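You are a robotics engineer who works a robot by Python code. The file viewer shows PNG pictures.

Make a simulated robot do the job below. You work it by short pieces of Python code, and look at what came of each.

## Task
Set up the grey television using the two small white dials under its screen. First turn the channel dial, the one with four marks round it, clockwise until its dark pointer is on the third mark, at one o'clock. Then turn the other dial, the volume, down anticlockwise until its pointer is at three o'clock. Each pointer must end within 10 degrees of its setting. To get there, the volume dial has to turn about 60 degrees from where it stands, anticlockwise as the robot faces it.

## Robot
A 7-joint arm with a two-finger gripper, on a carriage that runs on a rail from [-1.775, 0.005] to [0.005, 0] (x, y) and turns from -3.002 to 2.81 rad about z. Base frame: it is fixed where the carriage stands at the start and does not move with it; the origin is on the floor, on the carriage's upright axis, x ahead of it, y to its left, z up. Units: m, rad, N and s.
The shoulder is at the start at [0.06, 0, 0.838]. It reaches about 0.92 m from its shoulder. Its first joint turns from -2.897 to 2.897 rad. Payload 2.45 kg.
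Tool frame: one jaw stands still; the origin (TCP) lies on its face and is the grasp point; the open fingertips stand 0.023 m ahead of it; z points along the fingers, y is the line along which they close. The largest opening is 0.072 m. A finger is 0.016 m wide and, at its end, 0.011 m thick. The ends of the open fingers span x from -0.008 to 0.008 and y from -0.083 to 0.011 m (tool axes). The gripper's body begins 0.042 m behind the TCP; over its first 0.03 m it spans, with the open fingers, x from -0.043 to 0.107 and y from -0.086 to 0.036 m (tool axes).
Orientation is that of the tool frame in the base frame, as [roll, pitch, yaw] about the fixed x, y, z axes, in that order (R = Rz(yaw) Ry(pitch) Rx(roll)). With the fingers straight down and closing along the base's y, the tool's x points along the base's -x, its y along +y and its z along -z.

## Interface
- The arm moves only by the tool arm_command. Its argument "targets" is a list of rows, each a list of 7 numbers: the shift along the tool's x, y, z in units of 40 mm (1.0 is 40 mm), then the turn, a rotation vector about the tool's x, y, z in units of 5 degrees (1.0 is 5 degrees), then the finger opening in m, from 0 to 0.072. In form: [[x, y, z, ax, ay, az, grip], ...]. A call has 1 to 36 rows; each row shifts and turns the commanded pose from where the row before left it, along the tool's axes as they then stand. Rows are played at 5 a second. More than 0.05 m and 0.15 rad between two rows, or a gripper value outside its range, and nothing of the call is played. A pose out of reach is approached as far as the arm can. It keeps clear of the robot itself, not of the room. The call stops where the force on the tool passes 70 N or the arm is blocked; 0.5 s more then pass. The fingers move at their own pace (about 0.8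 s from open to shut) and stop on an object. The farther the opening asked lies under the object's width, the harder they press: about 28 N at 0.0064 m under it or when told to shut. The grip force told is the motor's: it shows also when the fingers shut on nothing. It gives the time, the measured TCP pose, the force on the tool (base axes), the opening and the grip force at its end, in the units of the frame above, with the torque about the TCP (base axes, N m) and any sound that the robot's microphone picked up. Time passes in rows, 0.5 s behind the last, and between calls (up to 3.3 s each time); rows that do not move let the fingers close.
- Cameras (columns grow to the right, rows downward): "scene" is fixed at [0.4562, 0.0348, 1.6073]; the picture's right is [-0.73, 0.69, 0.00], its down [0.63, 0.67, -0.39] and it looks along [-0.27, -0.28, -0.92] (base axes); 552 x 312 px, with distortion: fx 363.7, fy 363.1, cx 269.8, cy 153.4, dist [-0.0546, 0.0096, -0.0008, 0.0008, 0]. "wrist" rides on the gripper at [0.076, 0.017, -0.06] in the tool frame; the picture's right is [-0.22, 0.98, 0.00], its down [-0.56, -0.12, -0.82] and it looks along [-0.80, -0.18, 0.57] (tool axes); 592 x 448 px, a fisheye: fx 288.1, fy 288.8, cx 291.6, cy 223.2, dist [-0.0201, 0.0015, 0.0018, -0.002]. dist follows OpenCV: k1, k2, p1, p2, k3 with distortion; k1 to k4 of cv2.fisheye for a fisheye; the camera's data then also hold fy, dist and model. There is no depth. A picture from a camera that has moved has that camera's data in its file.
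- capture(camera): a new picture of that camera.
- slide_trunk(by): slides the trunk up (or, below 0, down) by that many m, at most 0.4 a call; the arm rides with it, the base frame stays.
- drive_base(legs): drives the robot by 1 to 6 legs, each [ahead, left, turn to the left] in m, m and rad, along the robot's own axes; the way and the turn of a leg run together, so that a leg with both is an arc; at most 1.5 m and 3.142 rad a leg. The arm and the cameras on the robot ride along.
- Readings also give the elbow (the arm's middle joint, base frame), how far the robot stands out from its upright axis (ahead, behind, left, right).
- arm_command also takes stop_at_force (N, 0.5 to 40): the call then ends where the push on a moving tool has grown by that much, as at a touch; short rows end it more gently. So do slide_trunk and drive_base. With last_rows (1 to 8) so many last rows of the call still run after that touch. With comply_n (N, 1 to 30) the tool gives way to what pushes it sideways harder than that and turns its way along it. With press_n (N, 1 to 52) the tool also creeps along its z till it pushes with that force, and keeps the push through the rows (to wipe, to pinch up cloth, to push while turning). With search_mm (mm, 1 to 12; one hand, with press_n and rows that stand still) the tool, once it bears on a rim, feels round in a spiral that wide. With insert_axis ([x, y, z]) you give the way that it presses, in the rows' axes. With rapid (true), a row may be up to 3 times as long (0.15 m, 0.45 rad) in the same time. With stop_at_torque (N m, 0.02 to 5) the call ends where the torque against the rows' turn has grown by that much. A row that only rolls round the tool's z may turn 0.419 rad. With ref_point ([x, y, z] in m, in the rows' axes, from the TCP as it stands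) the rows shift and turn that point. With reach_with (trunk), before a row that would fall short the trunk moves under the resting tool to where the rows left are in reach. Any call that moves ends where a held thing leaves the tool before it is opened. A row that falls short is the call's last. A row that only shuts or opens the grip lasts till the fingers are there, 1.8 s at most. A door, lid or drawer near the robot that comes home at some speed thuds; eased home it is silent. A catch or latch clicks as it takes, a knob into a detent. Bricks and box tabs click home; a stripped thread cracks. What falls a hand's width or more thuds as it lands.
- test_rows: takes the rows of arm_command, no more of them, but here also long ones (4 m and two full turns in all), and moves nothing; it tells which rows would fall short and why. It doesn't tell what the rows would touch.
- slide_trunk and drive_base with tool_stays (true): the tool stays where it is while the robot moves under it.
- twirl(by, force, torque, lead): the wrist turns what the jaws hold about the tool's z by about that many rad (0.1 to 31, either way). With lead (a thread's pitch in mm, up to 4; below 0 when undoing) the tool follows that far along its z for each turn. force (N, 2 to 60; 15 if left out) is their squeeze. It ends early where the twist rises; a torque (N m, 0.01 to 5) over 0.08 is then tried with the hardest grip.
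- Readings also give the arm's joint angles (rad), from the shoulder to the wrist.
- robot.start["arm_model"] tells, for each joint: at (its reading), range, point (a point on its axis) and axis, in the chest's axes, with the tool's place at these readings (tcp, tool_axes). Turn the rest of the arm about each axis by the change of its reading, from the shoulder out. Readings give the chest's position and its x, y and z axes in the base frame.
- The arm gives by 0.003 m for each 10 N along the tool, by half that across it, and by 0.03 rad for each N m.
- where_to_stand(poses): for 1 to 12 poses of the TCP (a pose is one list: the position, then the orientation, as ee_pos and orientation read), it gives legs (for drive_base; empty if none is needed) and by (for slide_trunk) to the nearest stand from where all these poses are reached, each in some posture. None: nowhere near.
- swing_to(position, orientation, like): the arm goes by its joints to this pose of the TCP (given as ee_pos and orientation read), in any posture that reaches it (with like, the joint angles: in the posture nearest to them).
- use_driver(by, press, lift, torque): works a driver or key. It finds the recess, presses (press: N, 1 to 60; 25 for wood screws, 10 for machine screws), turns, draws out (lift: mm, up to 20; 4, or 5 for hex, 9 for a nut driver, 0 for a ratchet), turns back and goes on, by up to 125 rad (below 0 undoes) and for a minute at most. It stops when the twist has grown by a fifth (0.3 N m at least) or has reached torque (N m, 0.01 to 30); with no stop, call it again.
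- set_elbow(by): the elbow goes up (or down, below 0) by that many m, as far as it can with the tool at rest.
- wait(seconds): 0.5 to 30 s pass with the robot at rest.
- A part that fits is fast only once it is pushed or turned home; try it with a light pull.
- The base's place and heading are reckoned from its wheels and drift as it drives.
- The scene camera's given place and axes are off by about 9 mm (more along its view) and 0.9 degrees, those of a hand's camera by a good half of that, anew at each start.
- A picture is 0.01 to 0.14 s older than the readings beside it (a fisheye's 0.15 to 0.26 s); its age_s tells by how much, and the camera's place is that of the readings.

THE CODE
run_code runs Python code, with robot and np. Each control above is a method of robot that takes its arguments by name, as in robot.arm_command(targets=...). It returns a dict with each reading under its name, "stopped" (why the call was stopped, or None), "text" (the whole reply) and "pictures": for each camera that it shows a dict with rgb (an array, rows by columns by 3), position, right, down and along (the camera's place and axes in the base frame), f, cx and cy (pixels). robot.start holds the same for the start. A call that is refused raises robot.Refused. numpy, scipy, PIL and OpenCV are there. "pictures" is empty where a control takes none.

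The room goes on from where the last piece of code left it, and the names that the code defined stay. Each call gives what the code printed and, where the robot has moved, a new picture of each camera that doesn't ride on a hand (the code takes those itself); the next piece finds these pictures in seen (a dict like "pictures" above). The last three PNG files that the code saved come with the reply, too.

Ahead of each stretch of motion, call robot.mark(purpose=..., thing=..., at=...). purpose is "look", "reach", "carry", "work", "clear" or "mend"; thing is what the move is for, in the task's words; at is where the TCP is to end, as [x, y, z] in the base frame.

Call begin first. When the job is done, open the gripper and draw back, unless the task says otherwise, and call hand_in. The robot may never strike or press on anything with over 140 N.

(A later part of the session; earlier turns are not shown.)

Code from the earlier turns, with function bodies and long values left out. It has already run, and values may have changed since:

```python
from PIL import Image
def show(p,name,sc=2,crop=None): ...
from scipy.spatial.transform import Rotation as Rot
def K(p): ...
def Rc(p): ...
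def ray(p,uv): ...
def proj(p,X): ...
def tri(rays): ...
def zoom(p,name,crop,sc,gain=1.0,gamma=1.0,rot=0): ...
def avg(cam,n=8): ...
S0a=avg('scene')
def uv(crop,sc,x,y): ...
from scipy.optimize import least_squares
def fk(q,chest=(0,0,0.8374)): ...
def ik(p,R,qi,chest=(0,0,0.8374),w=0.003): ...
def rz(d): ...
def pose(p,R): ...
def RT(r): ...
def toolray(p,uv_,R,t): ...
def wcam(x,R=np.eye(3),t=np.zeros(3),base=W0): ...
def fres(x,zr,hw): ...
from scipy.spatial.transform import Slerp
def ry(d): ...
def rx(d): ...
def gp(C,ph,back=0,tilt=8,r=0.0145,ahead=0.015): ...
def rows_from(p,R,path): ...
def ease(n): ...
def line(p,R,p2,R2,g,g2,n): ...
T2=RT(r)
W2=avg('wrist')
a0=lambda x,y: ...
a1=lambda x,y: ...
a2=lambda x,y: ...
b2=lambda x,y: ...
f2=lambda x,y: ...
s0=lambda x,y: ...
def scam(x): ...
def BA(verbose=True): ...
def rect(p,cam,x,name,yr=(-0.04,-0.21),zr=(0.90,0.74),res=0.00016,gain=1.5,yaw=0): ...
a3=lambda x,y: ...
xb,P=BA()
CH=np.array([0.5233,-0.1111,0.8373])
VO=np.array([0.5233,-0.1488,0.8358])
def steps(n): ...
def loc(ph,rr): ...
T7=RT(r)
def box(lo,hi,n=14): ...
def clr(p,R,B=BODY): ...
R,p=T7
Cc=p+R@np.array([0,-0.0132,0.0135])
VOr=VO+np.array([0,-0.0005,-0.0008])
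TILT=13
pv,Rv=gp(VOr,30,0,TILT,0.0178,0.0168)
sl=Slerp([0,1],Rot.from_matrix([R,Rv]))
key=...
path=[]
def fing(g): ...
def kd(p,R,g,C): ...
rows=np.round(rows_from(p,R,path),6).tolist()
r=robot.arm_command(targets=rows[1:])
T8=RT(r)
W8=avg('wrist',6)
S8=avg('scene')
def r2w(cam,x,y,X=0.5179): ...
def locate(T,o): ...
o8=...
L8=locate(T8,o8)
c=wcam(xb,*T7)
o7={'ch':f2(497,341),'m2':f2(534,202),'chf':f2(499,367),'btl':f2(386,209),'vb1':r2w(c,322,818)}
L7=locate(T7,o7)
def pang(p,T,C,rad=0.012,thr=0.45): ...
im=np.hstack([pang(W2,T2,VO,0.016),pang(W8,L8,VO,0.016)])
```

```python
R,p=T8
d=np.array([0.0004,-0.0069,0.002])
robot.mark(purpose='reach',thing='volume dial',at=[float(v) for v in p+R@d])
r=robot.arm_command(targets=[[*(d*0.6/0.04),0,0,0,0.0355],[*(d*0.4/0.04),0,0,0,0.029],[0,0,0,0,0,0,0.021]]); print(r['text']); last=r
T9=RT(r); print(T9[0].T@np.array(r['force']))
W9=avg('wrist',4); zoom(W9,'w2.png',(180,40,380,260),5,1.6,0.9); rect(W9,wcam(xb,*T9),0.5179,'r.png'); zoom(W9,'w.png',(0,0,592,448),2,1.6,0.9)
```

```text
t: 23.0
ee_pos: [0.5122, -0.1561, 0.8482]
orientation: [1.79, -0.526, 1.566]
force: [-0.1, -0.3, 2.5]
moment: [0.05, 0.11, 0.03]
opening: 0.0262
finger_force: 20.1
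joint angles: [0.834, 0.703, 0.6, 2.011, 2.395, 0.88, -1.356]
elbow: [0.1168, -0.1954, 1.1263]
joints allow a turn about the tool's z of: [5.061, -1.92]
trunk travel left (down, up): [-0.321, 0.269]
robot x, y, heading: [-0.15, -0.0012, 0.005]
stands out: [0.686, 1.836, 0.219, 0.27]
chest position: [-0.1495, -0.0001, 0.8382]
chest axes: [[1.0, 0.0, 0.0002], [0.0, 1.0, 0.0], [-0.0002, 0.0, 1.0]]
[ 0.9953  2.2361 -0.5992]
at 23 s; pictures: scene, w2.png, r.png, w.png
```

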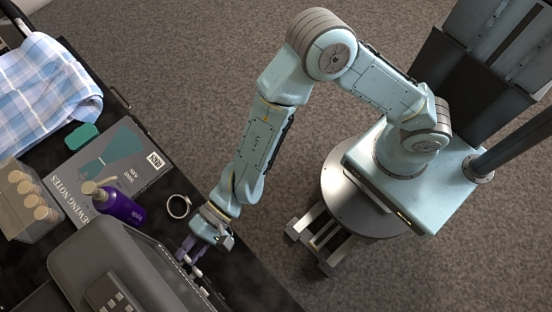

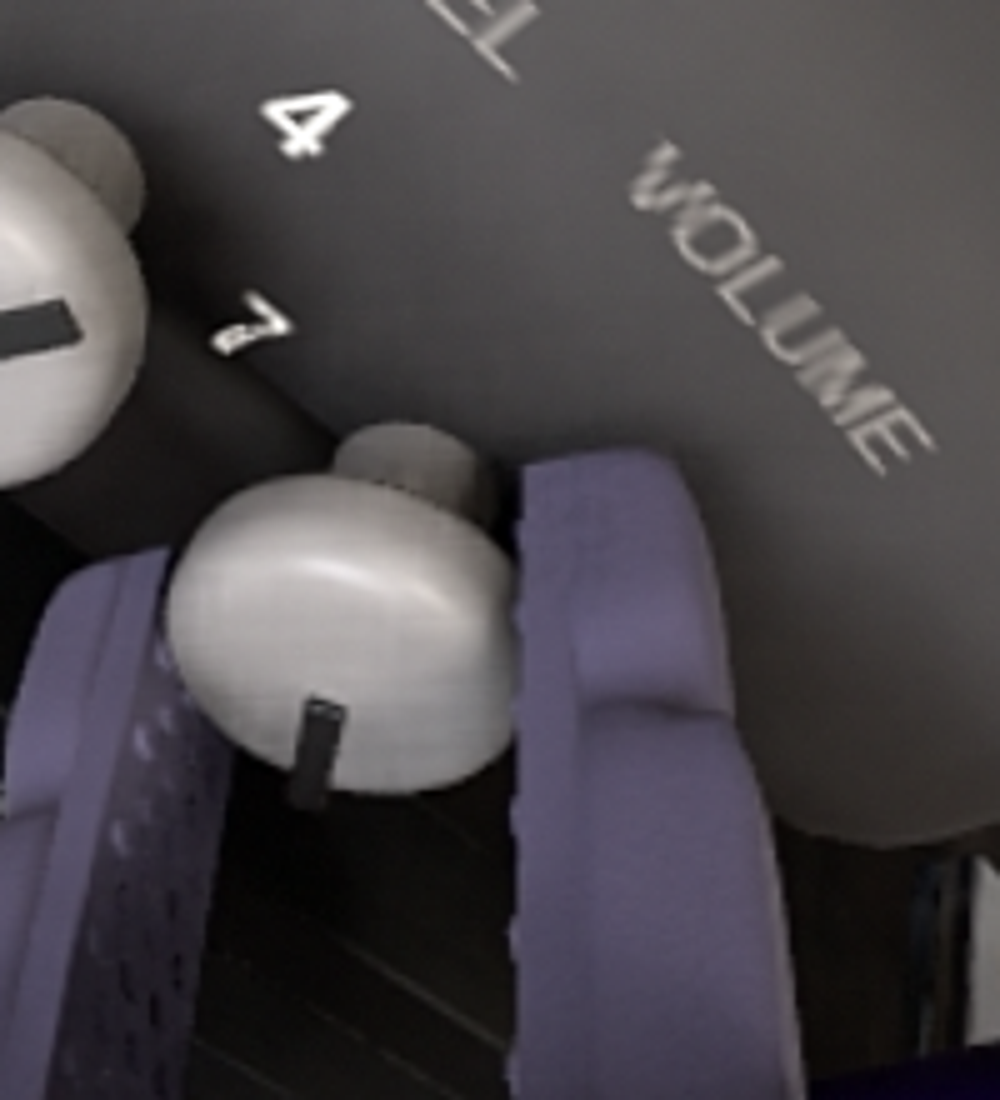

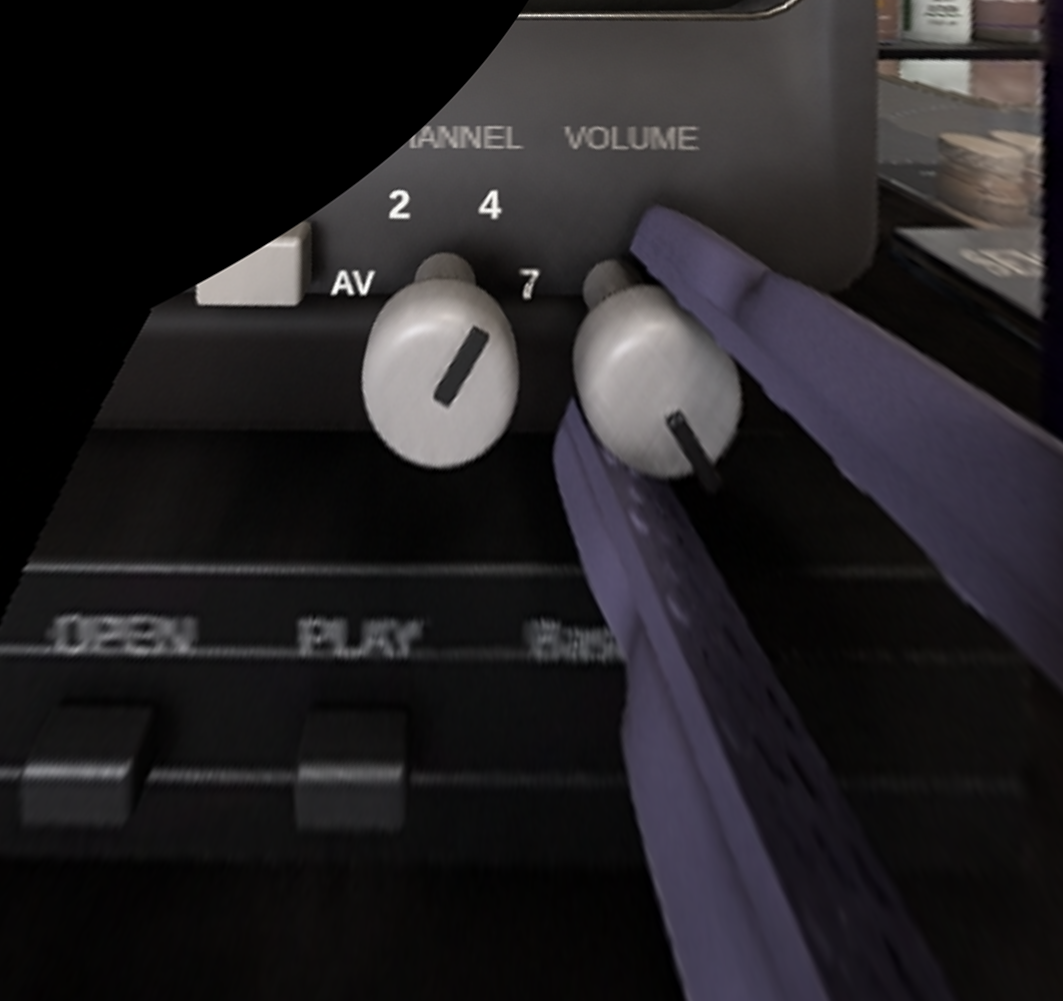

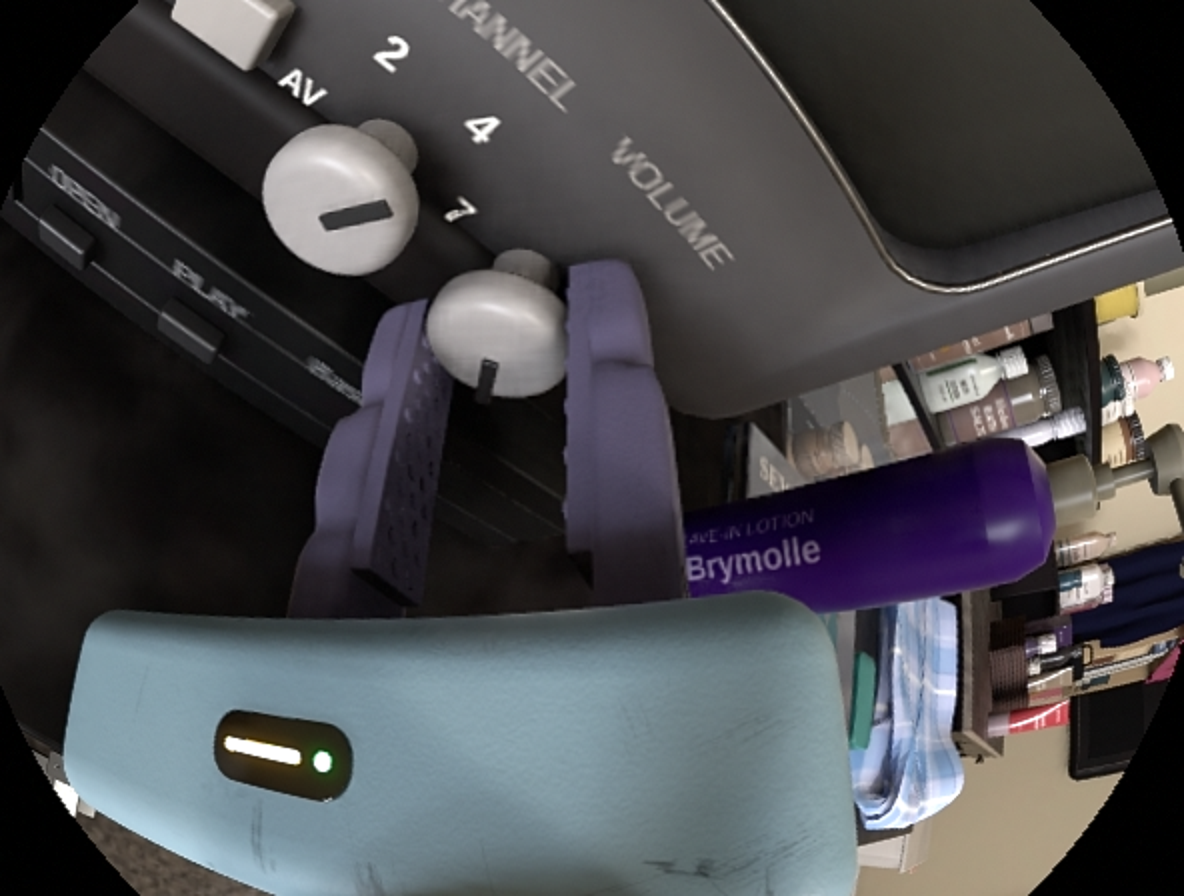

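```python
R,p=T9
refv=np.array([0,-0.0131,0.0157]); axv=np.array([0,np.sin(np.radians(12.7)),np.cos(np.radians(12.7))])
degs=np.array([3,5,7,7.5,7.5,7.5,7.5,7,5.5,3.5]); print(degs.sum())
Rend=R@Rot.from_rotvec(-axv*np.radians(61)).as_matrix()
robot.mark(purpose='work',thing='volume dial',at=[float(v) for v in p+R@refv-Rend@refv])
r=robot.arm_command(targets=[[0,0,0,*map(float,-axv*a/5),0.021] for a in degs],ref_point=refv.tolist(),stop_at_torque=0.6); print(r['text']); last=r
T10=RT(r); print(T10[0].T@np.array(r['force']))
W10=avg('wrist',6); S10=avg('scene'); rect(W10,wcam(xb,*T10),0.5179,'r.png'); zoom(W10,'w.png',(0,0,592,448),2,1.6,0.9); zoom(S10,'s.png',(150,190,290,312),8,1.2,0.9)
```

```text
61.0
t: 25.4
ee_pos: [0.512, -0.1401, 0.8498]
orientation: [1.794, 0.539, 1.567]
force: [1.1, 0.0, 5.4]
moment: [-0.03, 0.25, -0.2]
opening: 0.0258
finger_force: 19.3
joint angles: [0.401, 0.593, 0.166, 2.073, 2.704, 1.044, -2.421]
elbow: [0.1501, -0.0938, 1.1522]
joints allow a turn about the tool's z of: [5.76, -2.618]
trunk travel left (down, up): [-0.321, 0.269]
robot x, y, heading: [-0.15, -0.0012, 0.005]
stands out: [0.686, 1.836, 0.218, 0.218]
chest position: [-0.1496, 0.0, 0.8378]
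chest axes: [[1.0, -0.0001, 0.0003], [0.0001, 1.0, -0.0001], [-0.0003, 0.0001, 1.0]]
[-2.7681  4.765   0.0464]
at 25 s; pictures: scene, r.png, w.png, s.png
```

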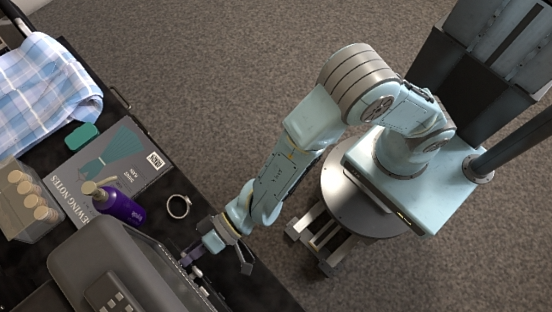

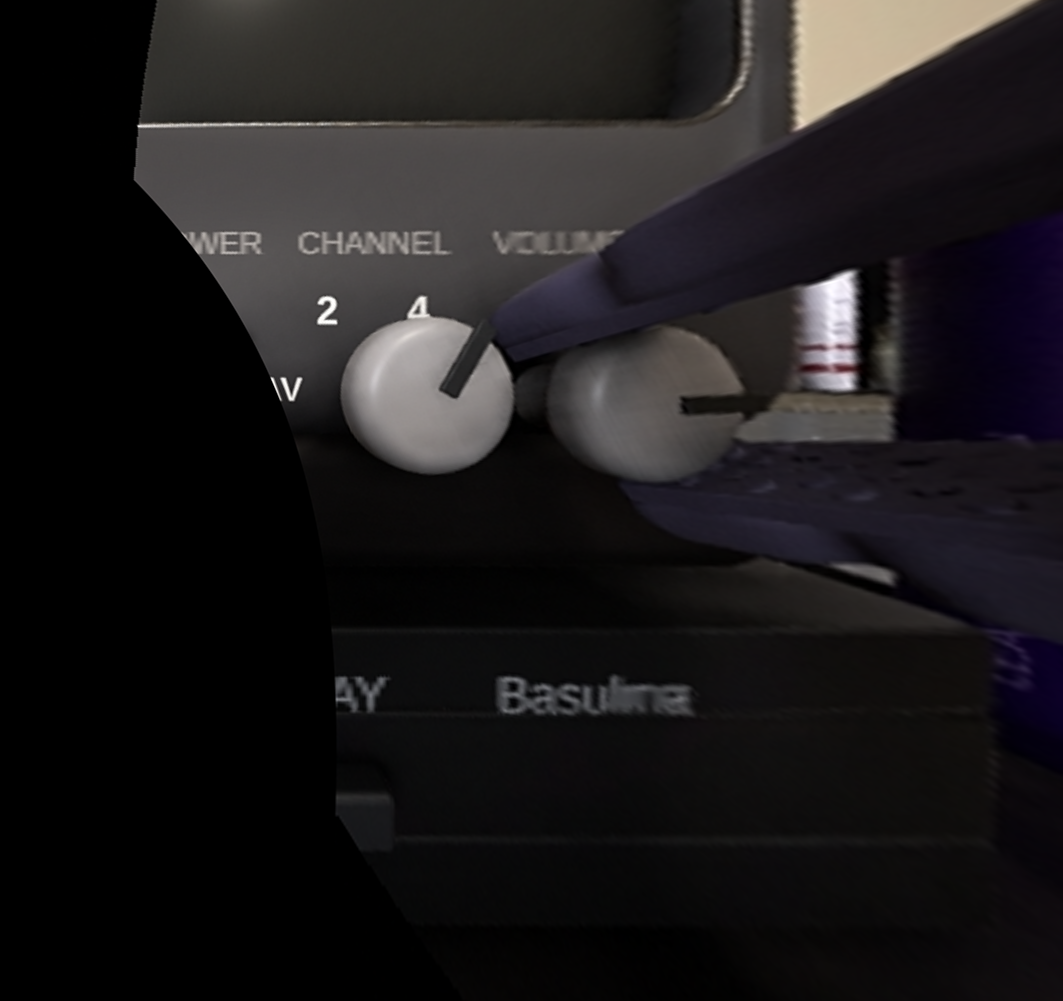

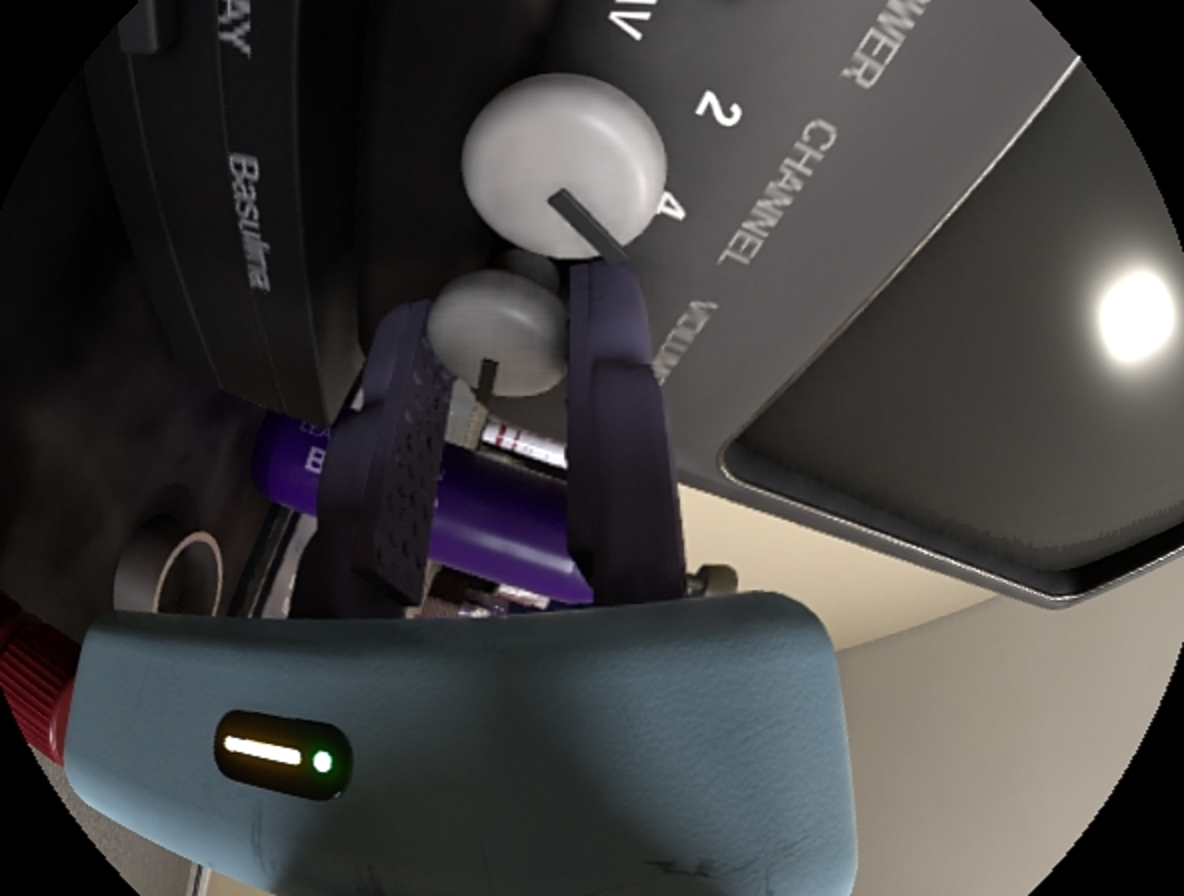

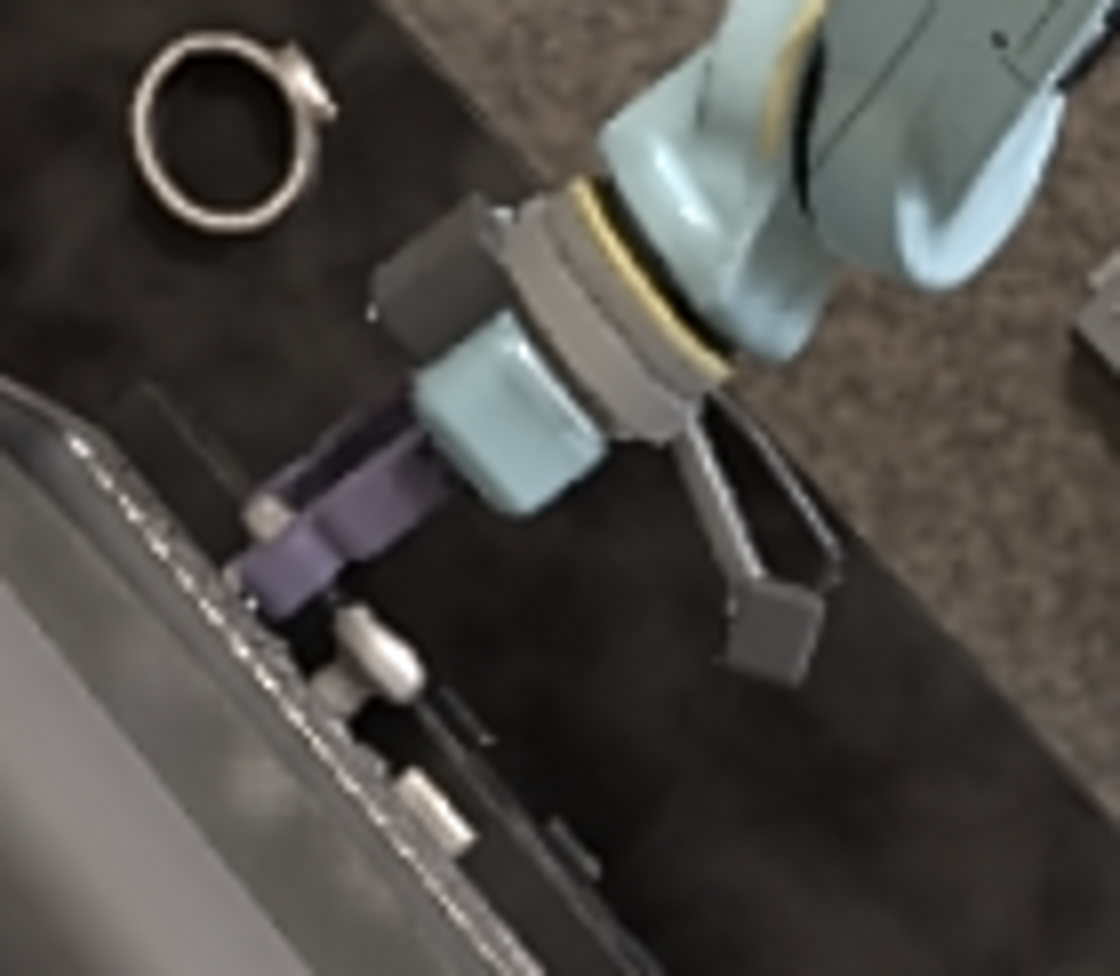

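```python
R,p=T10
offs=[(0,0,0,.042),(.0045,.001,0,.042),(.006,.008,0,.042),(.0065,.02,0,.042),(.007,.038,.005,.042),(.007,.06,.014,.042),(.007,.082,.025,.05),(.007,.10,.035,.06),(.007,.113,.042,.072),(.007,.118,.045,.072)]
path=[(p+R@np.array([0,a,-b])+[0,0,u],R,g) for a,b,u,g in offs]
print([(round(1000*clr(a,b)),round(1000*clr(a,b,fing(g)))) for a,b,g in path])
rows=np.round(rows_from(p,R,path),6).tolist()
t=robot.test_rows(targets=rows)['text']; print(t)
if t.startswith('every row'):
    robot.mark(purpose='clear',thing='volume dial',at=[float(v) for v in path[-1][0]])
    r=robot.arm_command(targets=rows); print(r['text']); last=r
    T11=RT(r); W11=avg('wrist',8); S11=avg('scene')
    rect(W11,wcam(xb,*T11),0.5179,'r.png',yr=(-0.06,-0.18),zr=(0.885,0.79),res=0.0001); zoom(W11,'w.png',(0,0,592,448),2,1.6,0.9)
    zoom(np.hstack([S0a['rgb'][100:,:280],S11['rgb'][100:,:280]]),'s.png',(0,0,560,212),2.6,1.2,0.9)
```

```text
[(15, 56), (19, 58), (21, 55), (22, 50), (32, 50), (51, 58), (62, 61), (75, 65), (86, 65), (90, 70)]
every row is in reach
t: 28.5
ee_pos: [0.3981, -0.1209, 0.9214]
orientation: [1.795, 0.54, 1.57]
force: [-0.1, 0.0, 0.8]
moment: [0.01, 0.03, -0.01]
opening: 0.0716
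finger_force: 0.0
joint angles: [0.435, 0.251, 0.134, 2.389, 2.635, 1.03, -2.32]
elbow: [0.0385, -0.0513, 1.2221]
joints allow a turn about the tool's z of: [5.585, -0.698]
trunk travel left (down, up): [-0.32, 0.27]
robot x, y, heading: [-0.15, -0.0012, 0.005]
stands out: [0.573, 1.836, 0.218, 0.218]
chest position: [-0.1494, -0.0001, 0.8378]
chest axes: [[1.0, 0.0, 0.0], [0.0, 1.0, 0.0], [0.0, 0.0, 1.0]]
at 29 s; pictures: scene, r.png, w.png, s.png
```

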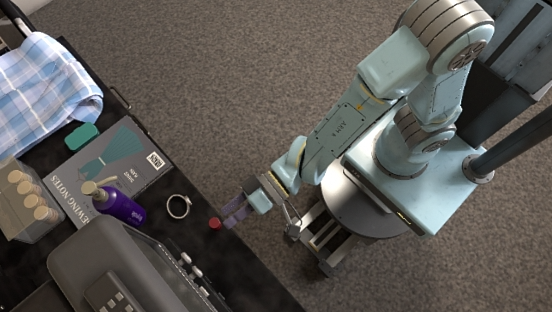

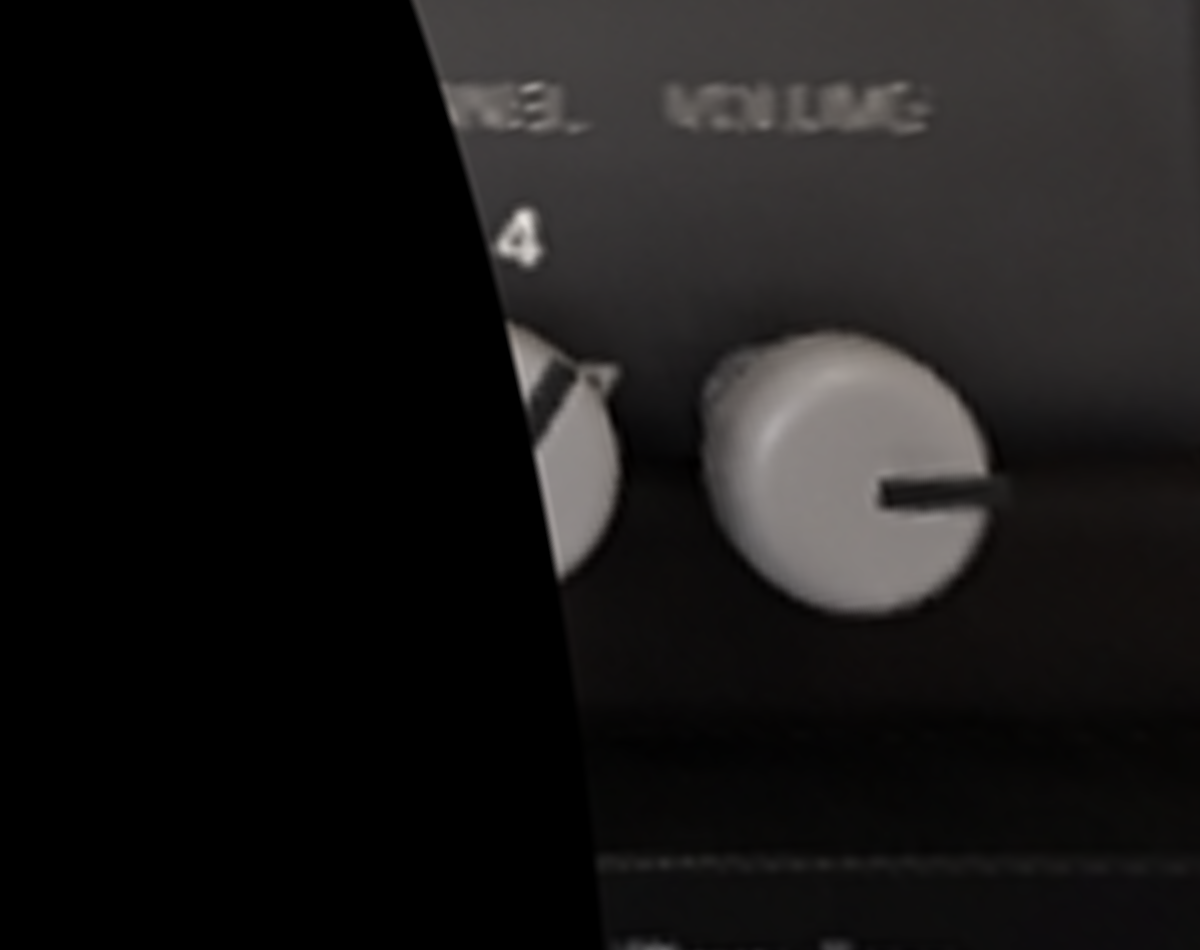

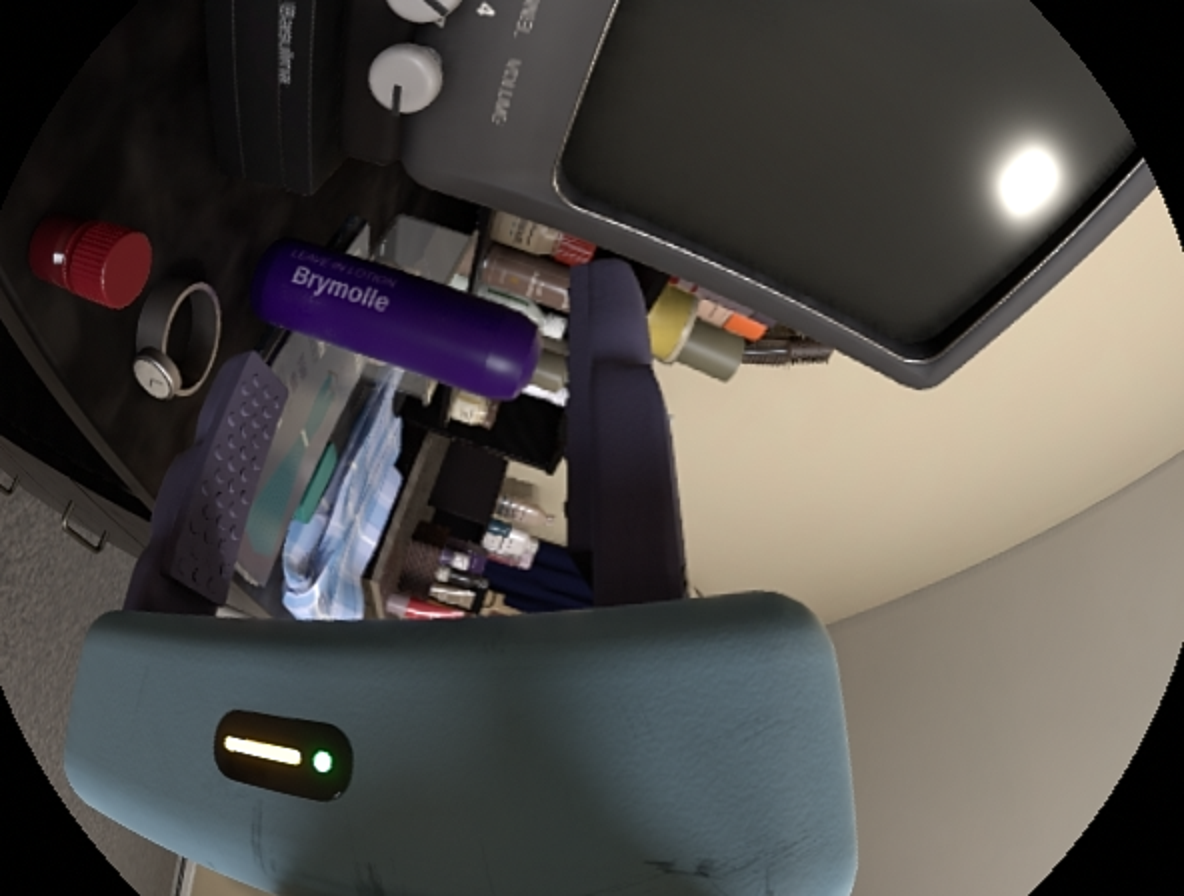

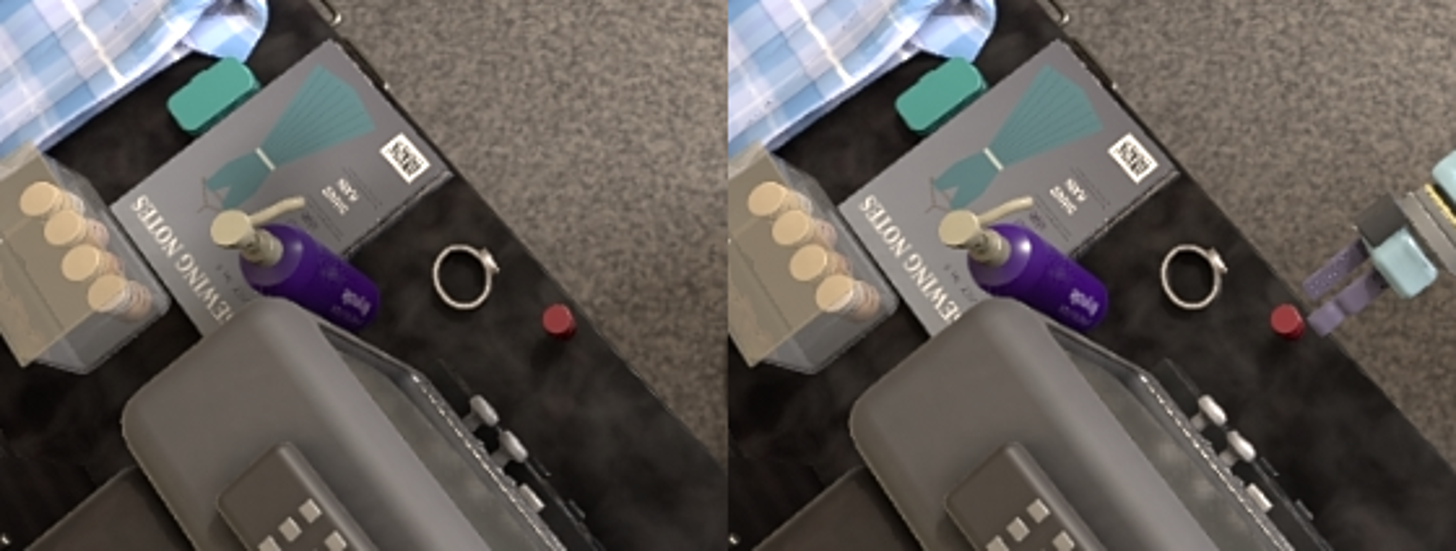

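Request:
hand_in()

```text
Handed in.
```

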